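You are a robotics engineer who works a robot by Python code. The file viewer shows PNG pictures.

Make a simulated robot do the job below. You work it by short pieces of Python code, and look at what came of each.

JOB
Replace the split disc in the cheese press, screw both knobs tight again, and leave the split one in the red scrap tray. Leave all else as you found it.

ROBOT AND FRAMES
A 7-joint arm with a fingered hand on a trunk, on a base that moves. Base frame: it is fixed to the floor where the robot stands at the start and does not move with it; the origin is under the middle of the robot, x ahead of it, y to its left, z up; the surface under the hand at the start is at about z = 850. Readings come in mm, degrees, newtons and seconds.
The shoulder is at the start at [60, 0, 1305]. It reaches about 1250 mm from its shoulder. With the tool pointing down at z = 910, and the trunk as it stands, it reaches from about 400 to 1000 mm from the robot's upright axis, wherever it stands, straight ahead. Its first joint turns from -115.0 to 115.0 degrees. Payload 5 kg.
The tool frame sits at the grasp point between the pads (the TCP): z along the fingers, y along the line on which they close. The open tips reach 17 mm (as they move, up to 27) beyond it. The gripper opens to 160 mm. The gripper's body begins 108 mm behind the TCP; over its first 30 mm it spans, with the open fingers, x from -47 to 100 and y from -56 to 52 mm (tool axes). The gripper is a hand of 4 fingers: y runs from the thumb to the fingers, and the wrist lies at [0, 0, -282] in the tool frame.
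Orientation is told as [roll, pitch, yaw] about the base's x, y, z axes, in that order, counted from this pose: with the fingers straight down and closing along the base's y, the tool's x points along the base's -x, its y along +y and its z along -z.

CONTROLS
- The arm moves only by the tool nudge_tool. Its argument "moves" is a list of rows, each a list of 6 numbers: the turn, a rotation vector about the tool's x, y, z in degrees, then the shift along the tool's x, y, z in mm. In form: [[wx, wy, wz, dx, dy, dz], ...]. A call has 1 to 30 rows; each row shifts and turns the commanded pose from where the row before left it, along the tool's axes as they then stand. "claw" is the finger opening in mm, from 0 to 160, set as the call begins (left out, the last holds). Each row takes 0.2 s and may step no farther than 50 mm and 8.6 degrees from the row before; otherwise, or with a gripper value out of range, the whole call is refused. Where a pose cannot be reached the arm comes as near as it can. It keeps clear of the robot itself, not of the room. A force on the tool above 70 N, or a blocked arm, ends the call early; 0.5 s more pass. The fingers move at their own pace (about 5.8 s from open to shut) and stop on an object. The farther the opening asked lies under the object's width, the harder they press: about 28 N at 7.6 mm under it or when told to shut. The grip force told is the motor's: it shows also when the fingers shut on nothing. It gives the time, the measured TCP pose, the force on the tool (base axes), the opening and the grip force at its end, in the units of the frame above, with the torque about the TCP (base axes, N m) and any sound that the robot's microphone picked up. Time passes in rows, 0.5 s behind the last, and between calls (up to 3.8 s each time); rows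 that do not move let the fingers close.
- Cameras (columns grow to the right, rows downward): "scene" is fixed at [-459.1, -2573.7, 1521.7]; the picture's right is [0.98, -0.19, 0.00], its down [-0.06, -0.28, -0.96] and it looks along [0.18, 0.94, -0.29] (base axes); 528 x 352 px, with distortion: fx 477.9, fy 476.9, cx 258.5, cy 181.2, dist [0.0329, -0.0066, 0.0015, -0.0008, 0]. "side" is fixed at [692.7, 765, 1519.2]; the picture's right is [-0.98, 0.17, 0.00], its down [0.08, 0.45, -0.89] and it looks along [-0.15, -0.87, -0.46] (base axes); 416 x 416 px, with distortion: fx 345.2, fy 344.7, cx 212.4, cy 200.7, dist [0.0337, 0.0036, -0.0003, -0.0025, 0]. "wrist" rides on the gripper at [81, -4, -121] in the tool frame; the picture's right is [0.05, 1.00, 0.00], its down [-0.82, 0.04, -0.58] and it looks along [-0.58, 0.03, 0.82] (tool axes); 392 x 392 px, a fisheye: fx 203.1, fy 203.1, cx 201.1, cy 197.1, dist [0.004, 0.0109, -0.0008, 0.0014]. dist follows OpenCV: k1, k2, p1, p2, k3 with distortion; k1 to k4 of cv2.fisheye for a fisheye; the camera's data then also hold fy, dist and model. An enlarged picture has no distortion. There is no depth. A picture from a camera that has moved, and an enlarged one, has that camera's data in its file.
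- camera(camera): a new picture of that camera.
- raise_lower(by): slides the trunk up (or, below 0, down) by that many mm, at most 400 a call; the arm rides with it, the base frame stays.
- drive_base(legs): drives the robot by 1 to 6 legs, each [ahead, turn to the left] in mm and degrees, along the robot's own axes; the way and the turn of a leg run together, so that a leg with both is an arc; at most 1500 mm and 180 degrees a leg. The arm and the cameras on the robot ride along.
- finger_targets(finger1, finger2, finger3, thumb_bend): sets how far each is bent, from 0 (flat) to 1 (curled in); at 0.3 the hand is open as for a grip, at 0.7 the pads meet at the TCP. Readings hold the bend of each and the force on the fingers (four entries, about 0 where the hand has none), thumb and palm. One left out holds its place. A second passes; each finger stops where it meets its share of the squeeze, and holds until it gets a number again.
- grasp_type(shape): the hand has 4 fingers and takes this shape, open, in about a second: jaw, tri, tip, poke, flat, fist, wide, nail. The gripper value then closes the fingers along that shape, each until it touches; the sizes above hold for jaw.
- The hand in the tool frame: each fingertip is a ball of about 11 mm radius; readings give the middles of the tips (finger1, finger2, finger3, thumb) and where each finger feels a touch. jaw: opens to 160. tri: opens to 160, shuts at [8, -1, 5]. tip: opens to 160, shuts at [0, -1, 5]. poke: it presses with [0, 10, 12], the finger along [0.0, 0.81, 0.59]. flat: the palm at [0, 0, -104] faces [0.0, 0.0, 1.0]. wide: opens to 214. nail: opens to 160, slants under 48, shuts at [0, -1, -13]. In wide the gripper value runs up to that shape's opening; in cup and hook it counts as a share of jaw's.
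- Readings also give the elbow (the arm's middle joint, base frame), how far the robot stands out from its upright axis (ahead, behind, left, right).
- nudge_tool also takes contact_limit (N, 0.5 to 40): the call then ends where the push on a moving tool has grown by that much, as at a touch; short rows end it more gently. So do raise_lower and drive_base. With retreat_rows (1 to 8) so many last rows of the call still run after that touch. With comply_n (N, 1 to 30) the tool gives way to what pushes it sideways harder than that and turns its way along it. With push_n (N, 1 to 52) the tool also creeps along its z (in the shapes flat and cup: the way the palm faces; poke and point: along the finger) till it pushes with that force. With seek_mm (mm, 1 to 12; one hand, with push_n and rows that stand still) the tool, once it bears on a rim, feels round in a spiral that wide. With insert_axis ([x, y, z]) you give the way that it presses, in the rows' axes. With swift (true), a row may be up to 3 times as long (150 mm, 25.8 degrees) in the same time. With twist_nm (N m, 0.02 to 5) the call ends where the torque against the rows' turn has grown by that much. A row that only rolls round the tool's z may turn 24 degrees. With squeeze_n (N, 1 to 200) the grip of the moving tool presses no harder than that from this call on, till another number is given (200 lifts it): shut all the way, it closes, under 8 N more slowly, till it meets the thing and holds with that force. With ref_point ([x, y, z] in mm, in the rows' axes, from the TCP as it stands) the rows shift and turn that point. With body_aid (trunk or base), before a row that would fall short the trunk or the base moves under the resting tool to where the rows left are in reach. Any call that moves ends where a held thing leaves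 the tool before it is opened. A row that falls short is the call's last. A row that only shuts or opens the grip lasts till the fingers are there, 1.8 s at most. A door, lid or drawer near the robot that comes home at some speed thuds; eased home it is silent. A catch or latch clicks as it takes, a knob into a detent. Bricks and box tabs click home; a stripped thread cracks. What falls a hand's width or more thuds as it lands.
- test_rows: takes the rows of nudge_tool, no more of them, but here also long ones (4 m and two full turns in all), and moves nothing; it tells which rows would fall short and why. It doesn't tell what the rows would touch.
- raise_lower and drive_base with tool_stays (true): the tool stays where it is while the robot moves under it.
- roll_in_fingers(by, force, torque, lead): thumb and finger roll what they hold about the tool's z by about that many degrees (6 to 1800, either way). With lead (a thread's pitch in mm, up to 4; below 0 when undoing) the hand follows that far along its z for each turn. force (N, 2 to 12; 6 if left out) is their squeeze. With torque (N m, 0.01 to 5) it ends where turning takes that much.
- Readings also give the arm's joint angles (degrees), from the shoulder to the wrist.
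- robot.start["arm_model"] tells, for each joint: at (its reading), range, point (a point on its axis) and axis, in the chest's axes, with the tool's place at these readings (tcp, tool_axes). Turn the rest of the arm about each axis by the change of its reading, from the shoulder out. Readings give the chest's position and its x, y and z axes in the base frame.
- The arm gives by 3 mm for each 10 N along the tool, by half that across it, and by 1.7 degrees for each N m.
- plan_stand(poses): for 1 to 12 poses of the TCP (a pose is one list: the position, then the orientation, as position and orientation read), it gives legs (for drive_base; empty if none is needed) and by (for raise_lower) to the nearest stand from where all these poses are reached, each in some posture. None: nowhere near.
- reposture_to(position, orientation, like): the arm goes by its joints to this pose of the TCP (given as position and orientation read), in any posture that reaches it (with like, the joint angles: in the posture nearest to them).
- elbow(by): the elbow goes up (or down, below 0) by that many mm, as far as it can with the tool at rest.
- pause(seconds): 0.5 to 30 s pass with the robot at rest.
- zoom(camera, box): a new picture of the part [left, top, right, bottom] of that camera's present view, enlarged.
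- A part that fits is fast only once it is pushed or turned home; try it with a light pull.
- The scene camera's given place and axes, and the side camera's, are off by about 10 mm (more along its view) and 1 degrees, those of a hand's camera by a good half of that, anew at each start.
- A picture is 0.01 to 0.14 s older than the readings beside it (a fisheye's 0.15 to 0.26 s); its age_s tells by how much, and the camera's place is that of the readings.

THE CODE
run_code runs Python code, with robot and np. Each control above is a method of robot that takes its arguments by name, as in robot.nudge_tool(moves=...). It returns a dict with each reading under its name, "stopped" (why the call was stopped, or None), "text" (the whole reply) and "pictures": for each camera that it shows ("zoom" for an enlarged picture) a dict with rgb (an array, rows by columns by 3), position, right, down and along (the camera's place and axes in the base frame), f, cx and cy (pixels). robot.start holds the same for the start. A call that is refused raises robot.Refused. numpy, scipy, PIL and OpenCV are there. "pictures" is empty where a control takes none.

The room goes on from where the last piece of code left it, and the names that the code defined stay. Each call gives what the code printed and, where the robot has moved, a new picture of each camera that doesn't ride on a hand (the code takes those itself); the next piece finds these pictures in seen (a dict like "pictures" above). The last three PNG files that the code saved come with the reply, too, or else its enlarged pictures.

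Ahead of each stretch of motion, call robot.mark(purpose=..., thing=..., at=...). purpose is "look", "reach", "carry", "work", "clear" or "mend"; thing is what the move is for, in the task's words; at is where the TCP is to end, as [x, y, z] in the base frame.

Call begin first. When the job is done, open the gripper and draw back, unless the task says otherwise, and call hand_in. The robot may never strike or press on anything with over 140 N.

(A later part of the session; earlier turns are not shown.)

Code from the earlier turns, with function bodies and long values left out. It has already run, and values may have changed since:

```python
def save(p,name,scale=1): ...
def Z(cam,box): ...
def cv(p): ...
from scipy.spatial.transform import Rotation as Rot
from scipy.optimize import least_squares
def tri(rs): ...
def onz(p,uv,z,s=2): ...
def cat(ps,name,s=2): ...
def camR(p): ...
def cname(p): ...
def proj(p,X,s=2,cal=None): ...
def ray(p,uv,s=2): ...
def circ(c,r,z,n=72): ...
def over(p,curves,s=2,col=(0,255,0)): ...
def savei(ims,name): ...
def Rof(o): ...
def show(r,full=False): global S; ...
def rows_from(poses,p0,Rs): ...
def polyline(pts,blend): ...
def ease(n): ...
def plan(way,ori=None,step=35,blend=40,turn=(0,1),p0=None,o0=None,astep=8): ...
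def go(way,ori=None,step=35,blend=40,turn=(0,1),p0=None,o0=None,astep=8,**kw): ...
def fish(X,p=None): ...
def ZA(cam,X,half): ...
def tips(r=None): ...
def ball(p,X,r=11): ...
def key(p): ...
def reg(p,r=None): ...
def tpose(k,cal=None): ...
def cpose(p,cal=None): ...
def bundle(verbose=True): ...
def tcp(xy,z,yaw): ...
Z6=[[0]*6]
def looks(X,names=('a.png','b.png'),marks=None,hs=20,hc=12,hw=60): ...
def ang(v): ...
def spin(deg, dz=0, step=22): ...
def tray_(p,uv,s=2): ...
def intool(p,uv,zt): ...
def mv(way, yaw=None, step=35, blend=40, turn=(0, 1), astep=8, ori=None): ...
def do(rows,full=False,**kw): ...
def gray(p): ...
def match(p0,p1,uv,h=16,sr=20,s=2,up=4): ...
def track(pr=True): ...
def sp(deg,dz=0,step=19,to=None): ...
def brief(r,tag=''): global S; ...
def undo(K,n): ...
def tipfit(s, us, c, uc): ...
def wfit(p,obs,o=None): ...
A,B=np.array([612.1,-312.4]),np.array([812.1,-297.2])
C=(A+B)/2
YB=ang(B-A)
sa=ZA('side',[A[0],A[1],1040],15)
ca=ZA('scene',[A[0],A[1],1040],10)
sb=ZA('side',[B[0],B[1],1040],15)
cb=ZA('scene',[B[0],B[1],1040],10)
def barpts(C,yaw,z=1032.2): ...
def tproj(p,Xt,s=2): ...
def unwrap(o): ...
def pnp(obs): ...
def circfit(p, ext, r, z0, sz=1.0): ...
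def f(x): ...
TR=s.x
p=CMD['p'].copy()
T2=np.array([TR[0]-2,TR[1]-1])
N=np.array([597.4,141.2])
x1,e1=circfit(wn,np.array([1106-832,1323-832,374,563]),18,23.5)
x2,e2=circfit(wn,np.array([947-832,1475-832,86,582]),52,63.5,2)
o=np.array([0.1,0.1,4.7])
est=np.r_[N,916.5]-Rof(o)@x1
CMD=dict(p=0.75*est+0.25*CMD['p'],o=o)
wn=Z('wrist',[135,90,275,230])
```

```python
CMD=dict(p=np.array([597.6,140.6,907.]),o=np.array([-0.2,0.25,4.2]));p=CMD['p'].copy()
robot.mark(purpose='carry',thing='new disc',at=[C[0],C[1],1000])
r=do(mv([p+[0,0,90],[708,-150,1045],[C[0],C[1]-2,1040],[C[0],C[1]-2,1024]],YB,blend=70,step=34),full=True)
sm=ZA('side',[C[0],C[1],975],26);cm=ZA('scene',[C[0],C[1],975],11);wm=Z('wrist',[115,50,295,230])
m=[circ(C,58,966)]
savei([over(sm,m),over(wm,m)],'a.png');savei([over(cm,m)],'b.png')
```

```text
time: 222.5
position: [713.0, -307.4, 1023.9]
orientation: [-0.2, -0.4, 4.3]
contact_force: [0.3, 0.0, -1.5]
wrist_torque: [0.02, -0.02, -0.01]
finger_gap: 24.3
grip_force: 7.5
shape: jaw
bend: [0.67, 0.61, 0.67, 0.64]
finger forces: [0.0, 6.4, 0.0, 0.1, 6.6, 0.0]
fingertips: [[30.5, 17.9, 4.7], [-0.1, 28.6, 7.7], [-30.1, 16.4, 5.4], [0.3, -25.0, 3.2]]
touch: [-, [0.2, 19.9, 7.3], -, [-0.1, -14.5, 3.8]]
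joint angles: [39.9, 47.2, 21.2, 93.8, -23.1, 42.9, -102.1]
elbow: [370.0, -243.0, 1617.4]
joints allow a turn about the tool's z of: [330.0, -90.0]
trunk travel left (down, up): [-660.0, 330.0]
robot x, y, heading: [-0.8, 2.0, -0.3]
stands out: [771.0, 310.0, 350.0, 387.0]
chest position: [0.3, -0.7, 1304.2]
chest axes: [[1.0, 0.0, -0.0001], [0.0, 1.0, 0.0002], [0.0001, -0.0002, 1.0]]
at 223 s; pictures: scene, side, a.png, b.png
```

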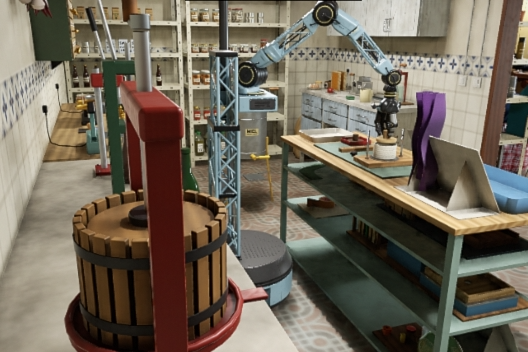

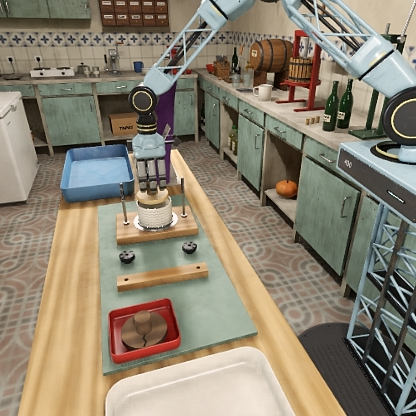

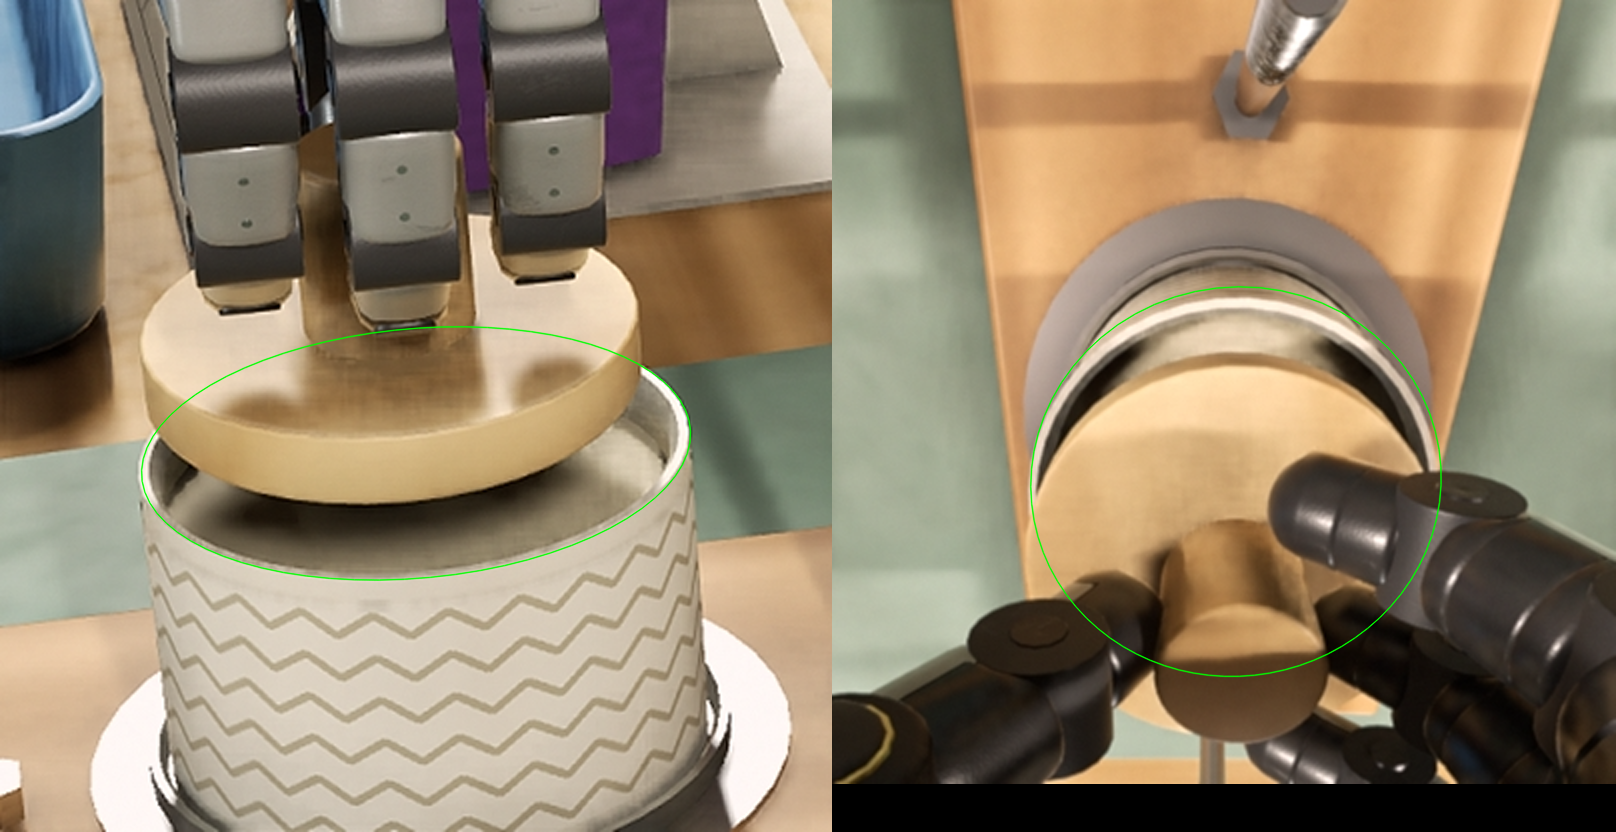

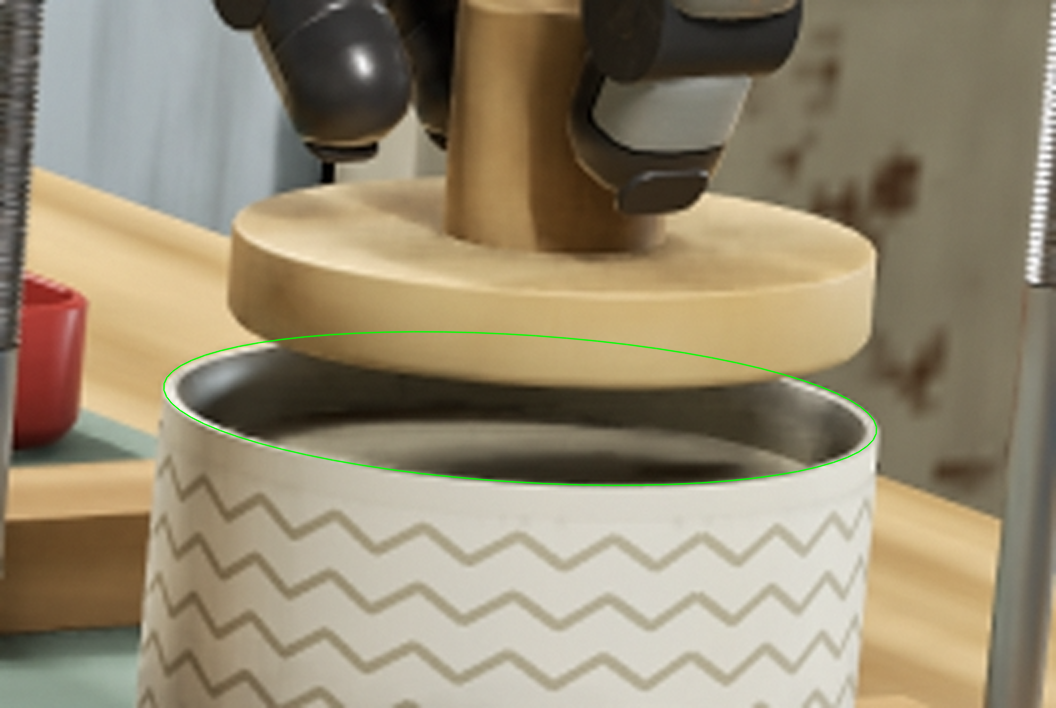

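```python
def dcirc(x,r,dz):
    R=Rot.from_rotvec(np.radians([x[3],x[4],0])).as_matrix();return circ([0,0],r,dz,721)@R.T+x[:3]
def cdist(uv,pt):
    a=uv[:-1];d=uv[1:]-a;t=np.clip(((pt-a)*d).sum(1)/(d*d).sum(1),0,1);v=pt-(a+t[:,None]*d);i=np.argmin((v*v).sum(1))
    return (d[i,0]*v[i,1]-d[i,1]*v[i,0])/np.linalg.norm(d[i])
E=[(sm,52,14,[(141,347),(638,308),(165,292),(615,264),(350,437),(560,396)]),(sm,52,0,[(360,505),(250,493),(520,479),(600,438),(180,462)]),
   (cm,52,14,[(232,232),(876,260),(300,190),(800,212),(600,293)]),(cm,52,0,[(610,388),(400,370),(300,349),(780,375),(228,300)])]
f=lambda x:[cdist(proj(p,dcirc(x,r,dz)),np.array(q,float)) for p,r,dz,qs in E for q in qs]
s=least_squares(f,[715,-305,980,0,0]);print(s.x,s.fun);D=s.x
print('mould in tool',circfit(wm,np.array([1030-832,1436-832,297,682]),58,58,1))
print('stem in tool',circfit(wm,np.array([1155-832,1327-832,607,741]),18,-11,1))
m=[dcirc(D,52,0),dcirc(D,52,14),dcirc(D,18,14)]
savei([over(sm,m),over(cm,m)],'a.png')
```

```text
[ 715.26 -306.19  980.96   -0.91   -0.24] [-0.38 -0.47  2.64  2.11 -5.47 -3.43  2.35  3.26  1.37  0.13  2.77  3.74  1.58  0.65  0.21 -6.76  4.06  1.98  1.25  0.44  0.93]
mould in tool (array([ 1.64,  2.11, 59.64]), array([-0.86,  0.85, -0.03,  0.53,  1.64]))
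stem in tool (array([-2.51,  2.33, -9.23]), array([-0.53,  0.53, -1.21,  1.75,  1.77]))
at 223 s; pictures: a.png
```

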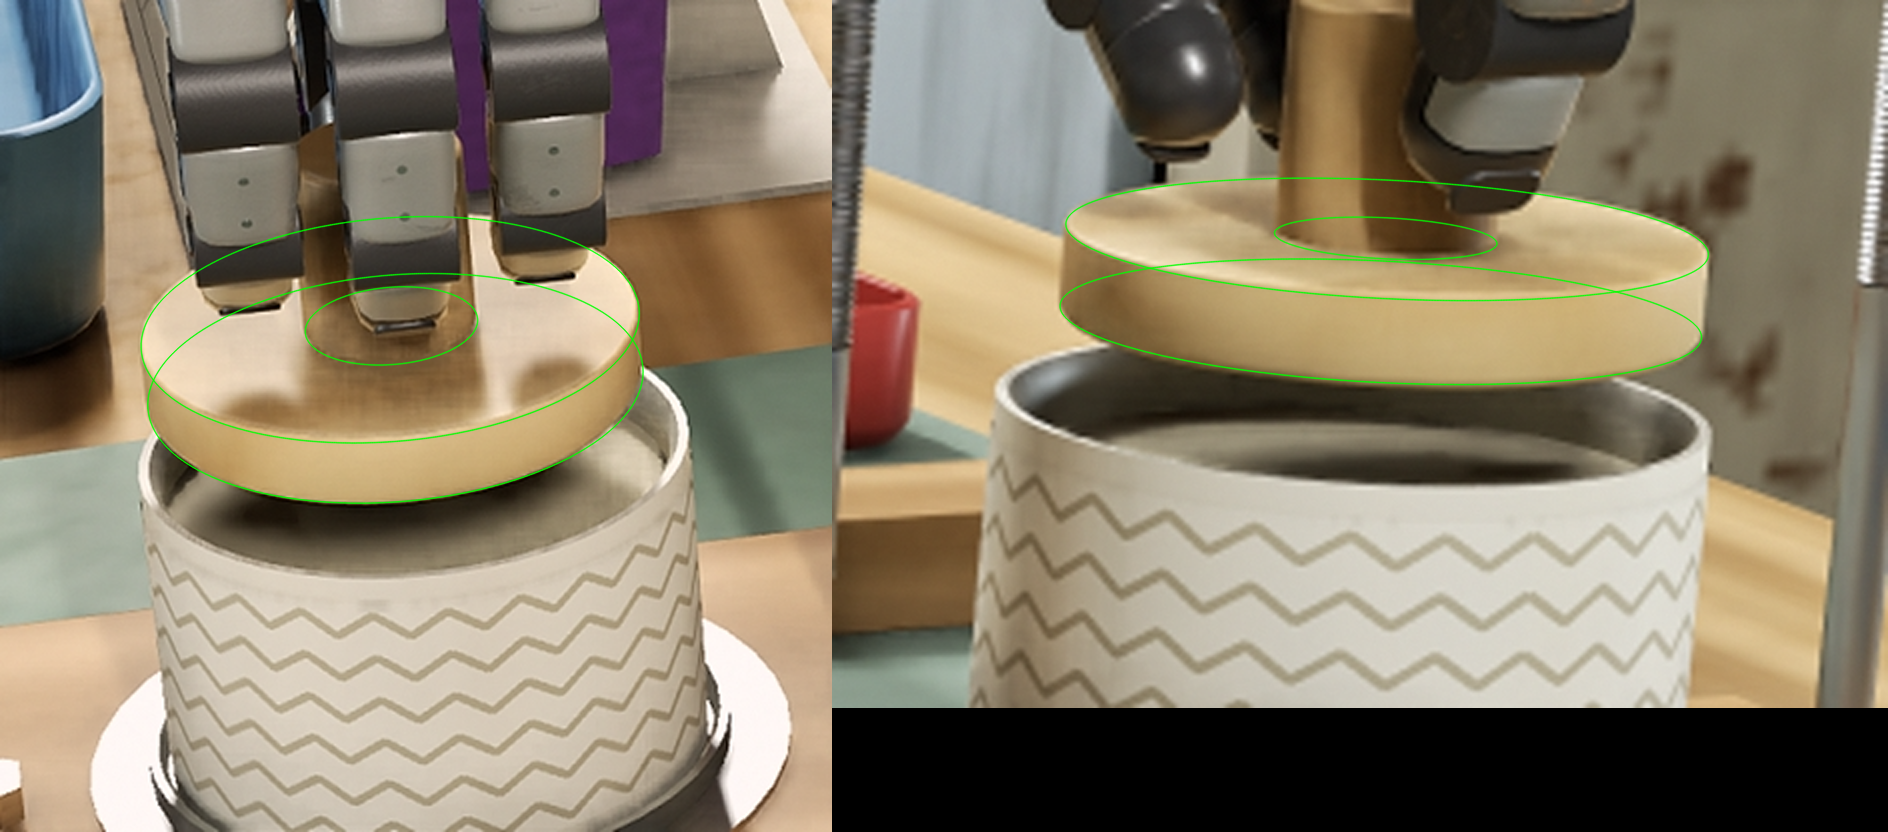

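```python
CMD=dict(p=np.array([713.5,-307.2,1024.]),o=np.array([-0.2,-0.4,4.3]));p=CMD['p'].copy()
r=do(mv([p+[-2.7,0.3,-10.5]],ori=[0.6,-0.15,4.3],step=5))
sm=ZA('side',[C[0],C[1],975],26);cm=ZA('scene',[C[0],C[1],975],11)
D=np.r_[C,970,0,0];m=[dcirc(D,52,0),dcirc(D,52,16)]
savei([over(sm,m),over(cm,m)],'a.png')
```

```text
{'time': 223.8, 'stopped': None, 'position': [710.7, -306.9, 1014.0], 'orientation': [0.7, -0.1, 4.3], 'contact_force': [-0.6, 0.1, -1.2], 'wrist_torque': [0.02, 0.0, 0.0], 'finger_gap': 23.7, 'grip_force': 7.5, 'finger forces': [0.1, 6.7, 0.0, 0.0, 6.9, 0.1]} j7 -102.9
at 224 s; pictures: scene, side, a.png
```

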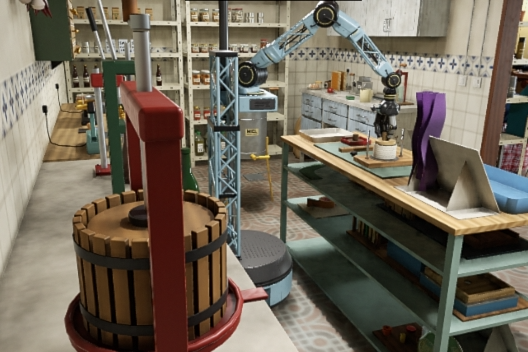

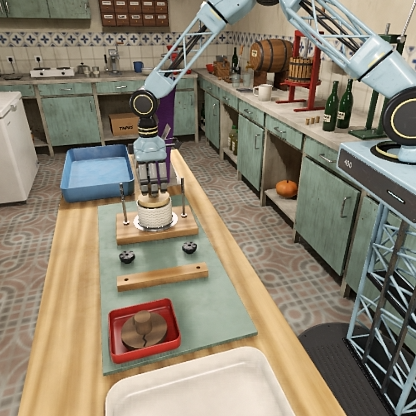

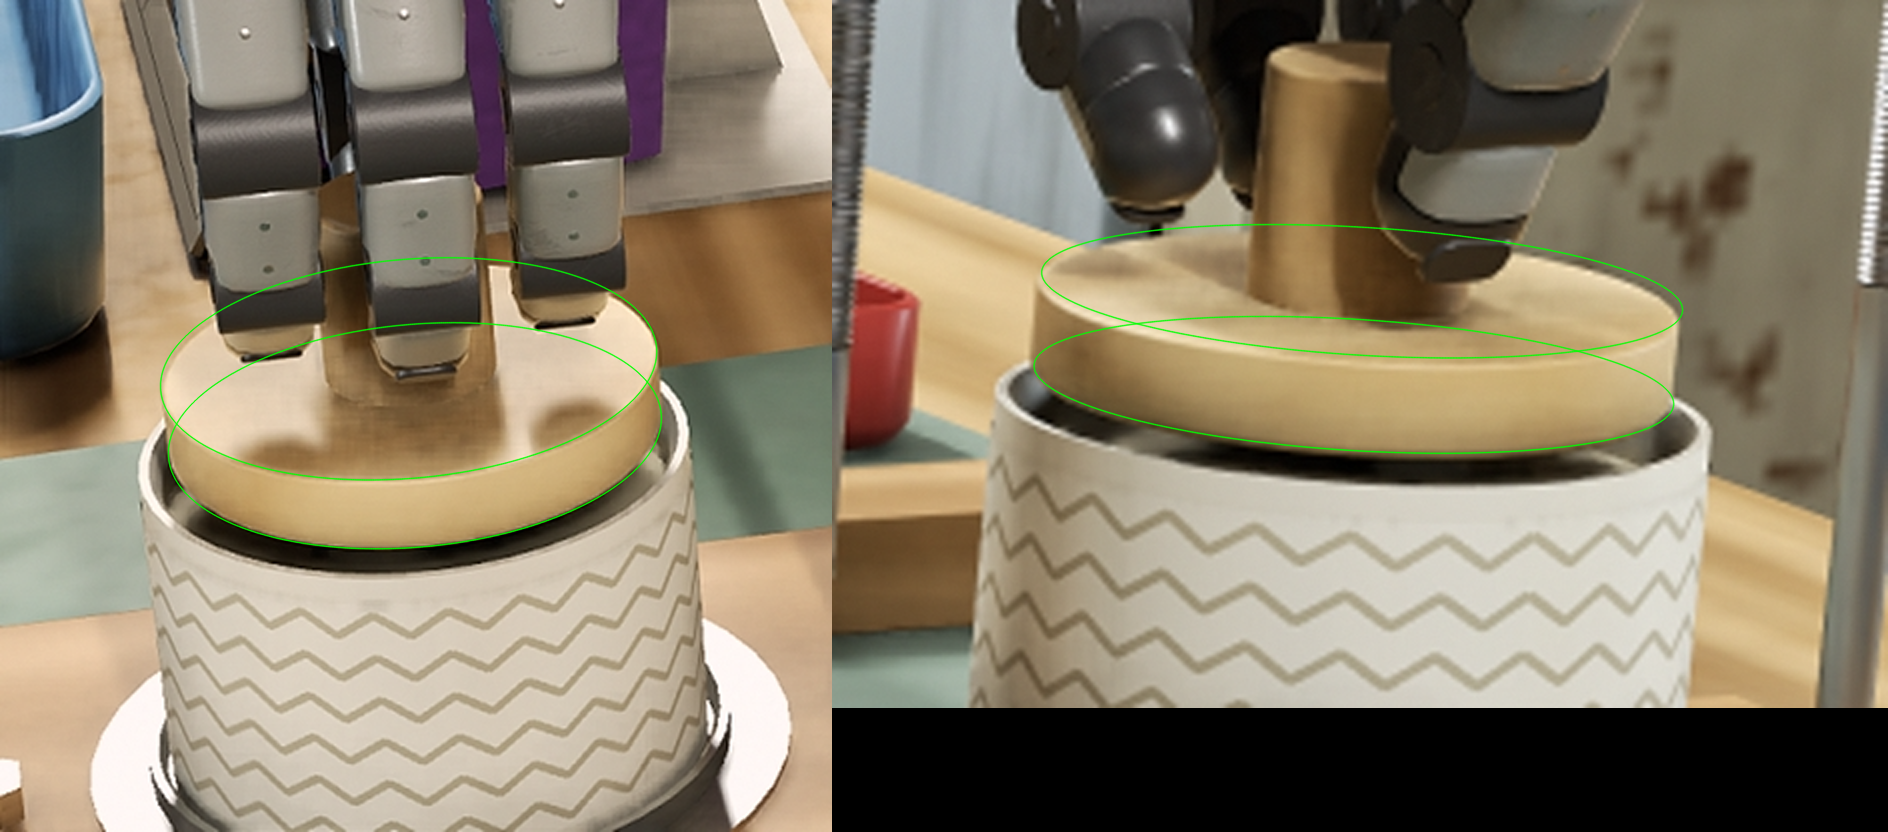

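```python
d=Rof(CMD['o']).T@np.array([0,0,-2.5])
r=do([[0,0,0]+d.round(3).tolist()]*9,contact_limit=4,full=True)
sm=ZA('side',[C[0],C[1],975],26);cm=ZA('scene',[C[0],C[1],975],11)
m=[circ(C,52,969),circ(C,18,1010.6)]
savei([over(sm,m),over(cm,m)],'a.png')
```

```text
time: 226.1
position: [710.2, -306.7, 997.8]
orientation: [0.7, -0.1, 4.3]
contact_force: [0.2, -0.5, -0.4]
wrist_torque: [0.02, 0.0, 0.0]
finger_gap: 24.6
grip_force: 7.4
shape: jaw
bend: [0.67, 0.61, 0.67, 0.64]
finger forces: [0.0, 6.8, 0.0, 0.1, 6.9, 0.0]
fingertips: [[30.5, 17.9, 4.7], [-0.3, 26.8, 6.5], [-29.9, 17.1, 5.3], [-0.5, -26.0, 4.1]]
touch: [-, [-0.2, 18.6, 7.2], -, [0.1, -15.1, 4.4]]
joint angles: [40.2, 49.5, 21.1, 93.5, -23.2, 41.6, -102.6]
elbow: [381.2, -252.9, 1595.8]
joints allow a turn about the tool's z of: [340.0, -90.0]
trunk travel left (down, up): [-660.0, 330.0]
robot x, y, heading: [-0.8, 2.0, -0.3]
stands out: [770.0, 310.0, 350.0, 388.0]
chest position: [0.4, -0.6, 1304.1]
chest axes: [[1.0, 0.0, -0.0002], [0.0, 1.0, 0.0001], [0.0002, -0.0001, 1.0]]
stopped in row 9: the force on the tool changed by as much as was asked; the commanded pose now lies on the row's line, as far along as the tool got
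at 226 s; pictures: scene, side, a.png
```

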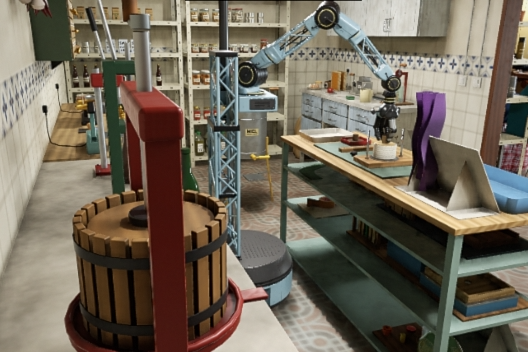

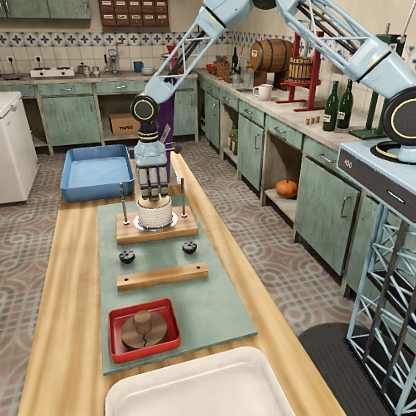

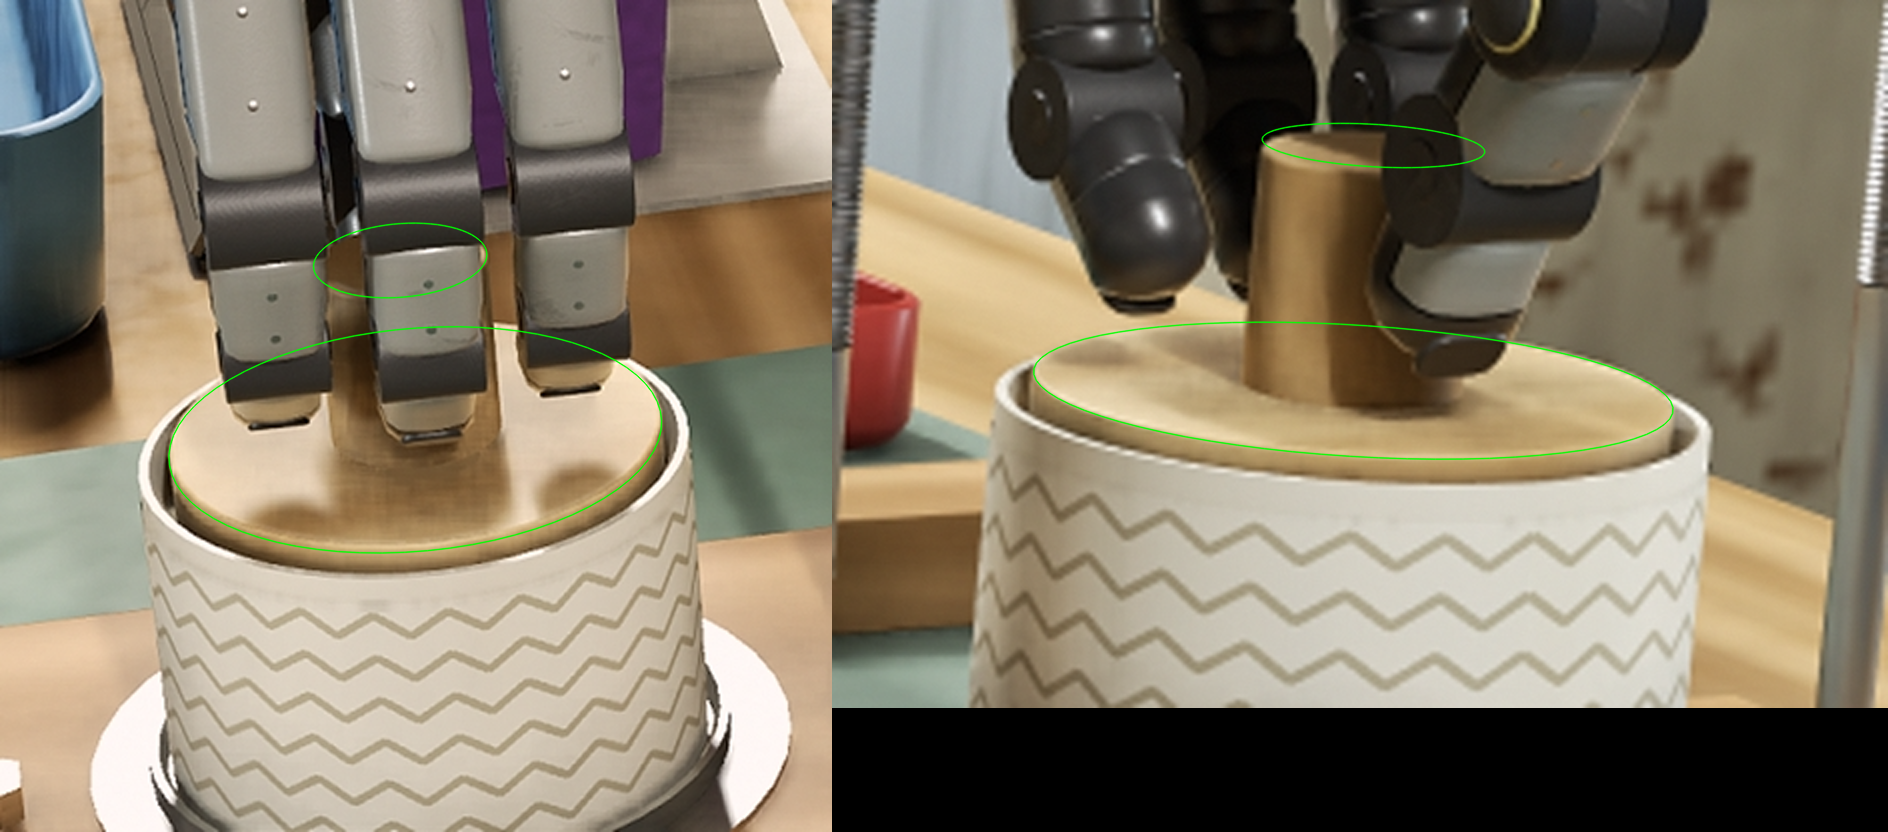

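```python
CMD=dict(p=np.array([710.5,-306.8,998.]),o=np.array([0.7,-0.1,4.3]));p=CMD['p'].copy()
robot.mark(purpose='clear',thing='new disc',at=[p[0],p[1],1050])
do(Z6,claw=54)
PBAR=np.array([699.6,-20.9]);YP=5.0
robot.mark(purpose='reach',thing='cross bar of the cheese press',at=[PBAR[0],PBAR[1],882])
r=do(mv([p+[0,0,72],[PBAR[0],PBAR[1],1040],tcp(PBAR,912,YP)],YP,blend=45,step=38),claw=58)
wb3=Z('wrist',[120,0,300,270]);wh=Z('wrist',[180,210,220,250])
sm=ZA('side',[C[0],C[1],975],26);cm=ZA('scene',[C[0],C[1],975],11)
bp=barpts(PBAR,YP,882.5)
savei([over(wb3,list(bp.values())),over(wh,[])],'a.png');savei([over(cm,m)],'b.png')
```

```text
{'time': 227.6, 'stopped': None, 'position': [710.2, -306.7, 998.1], 'orientation': [0.7, -0.1, 4.3], 'contact_force': [0.5, -0.2, 0.2], 'wrist_torque': [-0.02, 0.01, 0.0], 'finger_gap': 53.6, 'grip_force': 0.0, 'finger forces': [0.0, 0.0, 0.0, 0.0, 0.0, 0.0]} j7 -102.6
    {'mean force': [0.1, -0.29, -0.21]}
{'time': 231.0, 'stopped': None, 'position': [697.7, -20.0, 912.6], 'orientation': [0.3, 0.2, 5.0], 'contact_force': [-0.3, 0.3, -0.2], 'wrist_torque': [0.02, -0.02, 0.03], 'finger_gap': 57.9, 'grip_force': 0.1, 'finger forces': [0.1, 0.0, 0.0, 0.0, 0.0, 0.0]} j7 -74.4
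at 231 s; pictures: scene, side, a.png, b.png
```

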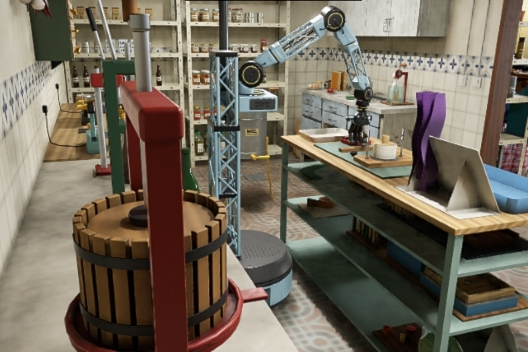

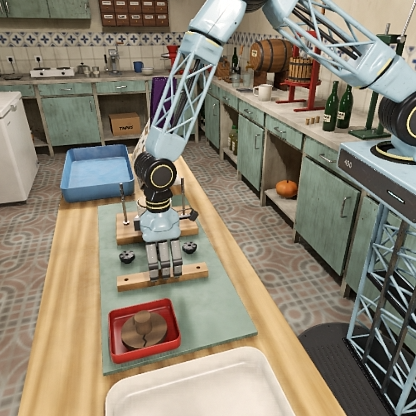

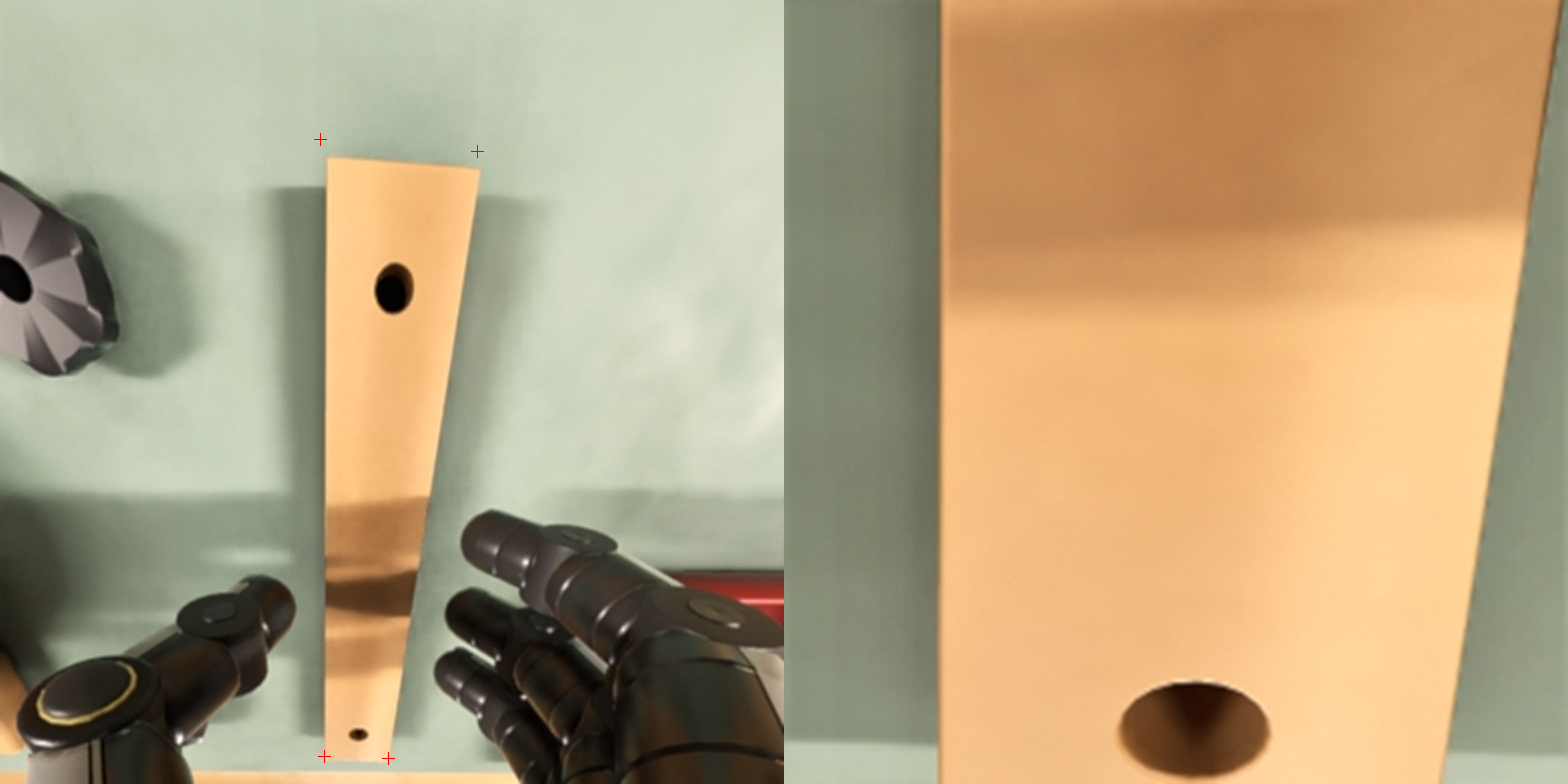

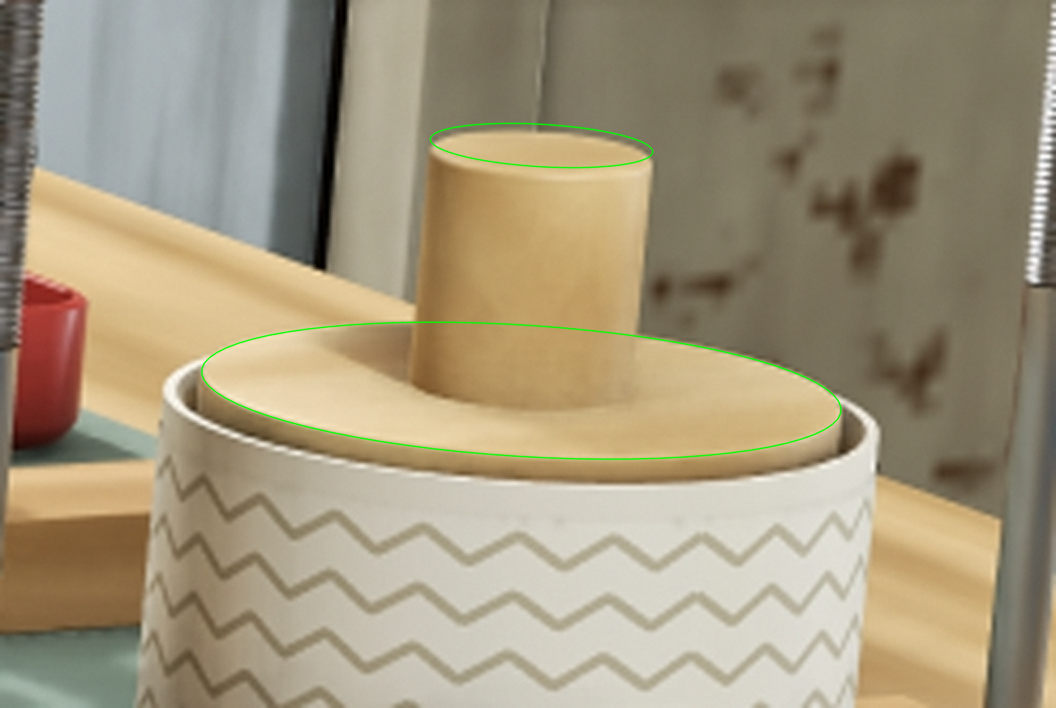

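```python
u=np.array([np.cos(np.radians(YP)),np.sin(np.radians(YP)),0]);cb_=np.r_[PBAR,882.5]
x=pnp([(wb3,bp['--'],(327.5,157)),(wb3,bp['-+'],(480,169)),(wb3,cb_-100*u,(394,289.5)),(wh,cb_+100*u,(1194-784,730))])
print(CMD)
CMD=dict(p=0.8*x[:3]+0.2*CMD['p'],o=x[3:])
r=do(mv([tcp(PBAR,882,YP)],YP,step=10),claw=50)
r=do(Z6*4,claw=28,squeeze_n=26,full=True)
wb3=Z('wrist',[120,0,300,270]);c_=ZA('scene',cb_,18)
savei([over(wb3,[]),over(c_,[])],'a.png')
```

```text
pnp [696.62 -21.15 912.57   0.29   0.24   5.05] res [-0.73 -0.15  0.33 -0.13 -0.1   0.31  0.07 -0.08 -0.9  -0.96 -0.03 -0.05  0.31  0.44]
{'p': array([699.52, -20.  , 912.  ]), 'o': array([0., 0., 5.])}
{'time': 232.5, 'stopped': None, 'position': [701.9, -18.8, 880.2], 'orientation': [-0.3, 0.1, 4.9], 'contact_force': [0.1, 0.8, 0.8], 'wrist_torque': [0.02, 0.0, 0.02], 'finger_gap': 49.4, 'grip_force': 0.0, 'finger forces': [0.1, 0.5, 0.0, 0.0, 0.0, 0.0]} j7 -73.2
time: 234.1
position: [701.8, -19.0, 880.1]
orientation: [-0.3, 0.1, 4.9]
contact_force: [0.4, 0.0, -0.4]
mean force: [-0.18, 0.04, 0.19]
wrist_torque: [-0.04, 0.01, -0.01]
finger_gap: 35.6
grip_force: 26.8
shape: jaw
bend: [0.61, 0.61, 0.61, 0.61]
finger forces: [8.3, 8.6, 7.6, 0.1, 24.4, 0.0]
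fingertips: [[29.6, 28.0, 6.2], [0.3, 27.4, 5.5], [-30.0, 28.5, 6.1], [0.0, -28.5, 2.2]]
touch: [[29.7, 20.3, 5.6], [-0.3, 19.9, 6.5], [-30.2, 20.0, 5.9], [0.0, -20.4, 3.7]]
joint angles: [12.3, 53.9, 13.9, 104.5, -28.1, 25.1, -73.2]
elbow: [481.0, -79.8, 1566.1]
joints allow a turn about the tool's z of: [320.0, -130.0]
trunk travel left (down, up): [-660.0, 330.0]
robot x, y, heading: [-0.8, 2.0, -0.3]
stands out: [767.0, 310.0, 350.0, 350.0]
chest position: [0.4, -0.4, 1304.1]
chest axes: [[1.0, 0.0, -0.0002], [0.0, 1.0, 0.0], [0.0002, 0.0, 1.0]]
at 234 s; pictures: scene, side, a.png
```

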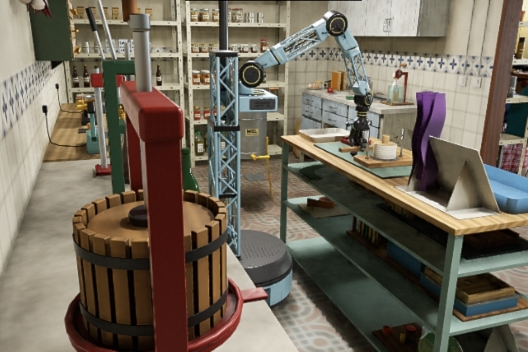

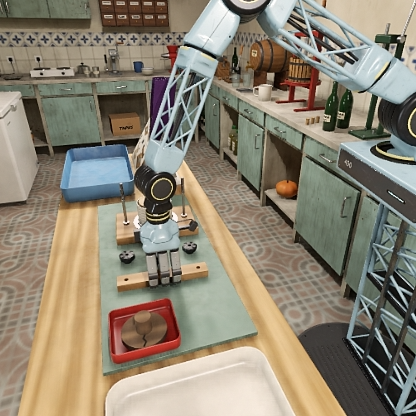

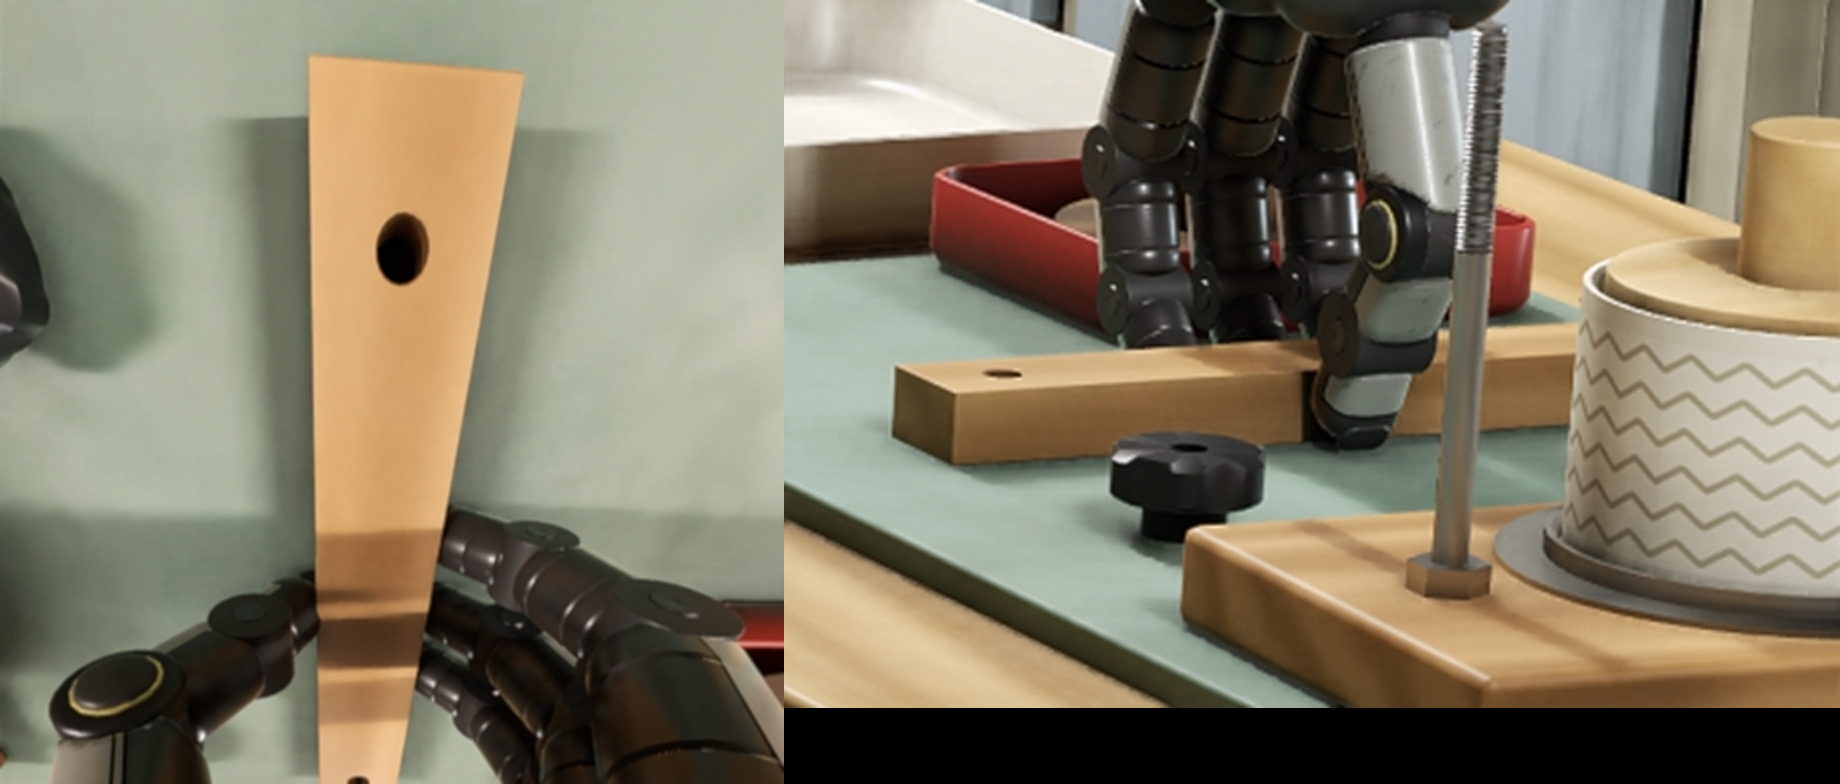

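```python
CMD=dict(p=np.array([701.2,-19.3,880.4]),o=np.array([-0.3,0.1,4.9]));p=CMD['p'].copy()
robot.mark(purpose='carry',thing='cross bar of the cheese press',at=[C[0],C[1],1031])
tg=tcp(C+[1.0,0.2],1070,YB)
r=do(mv([p+[0,0,210],tg+[0,0,28],tg],YB,blend=70,step=32))
def barlook():
    global sa,sb,ca,cb,wa_,wb_
    sa=ZA('side',[A[0],A[1],1052],13);ca=ZA('scene',[A[0],A[1],1052],9);sb=ZA('side',[B[0],B[1],1052],13);cb=ZA('scene',[B[0],B[1],1052],9)
    wa_=Z('wrist',[180,10,255,75]);wb_=Z('wrist',[180,250,220,290])
    savei([over(sa,[]),over(sb,[])],'a.png');savei([over(ca,[]),over(cb,[])],'b.png');savei([over(wa_,[]),over(wb_,[])],'c.png')
barlook()
```

```text
{'time': 238.3, 'stopped': None, 'position': [712.6, -303.3, 1071.5], 'orientation': [-0.1, -0.4, 4.5], 'contact_force': [-0.4, 0.6, -2.2], 'wrist_torque': [-0.01, -0.01, -0.03], 'finger_gap': 35.6, 'grip_force': 26.6, 'finger forces': [8.3, 8.6, 7.5, 0.1, 24.4, 0.0]} j7 -103.6
at 238 s; pictures: scene, side, a.png, c.png
```

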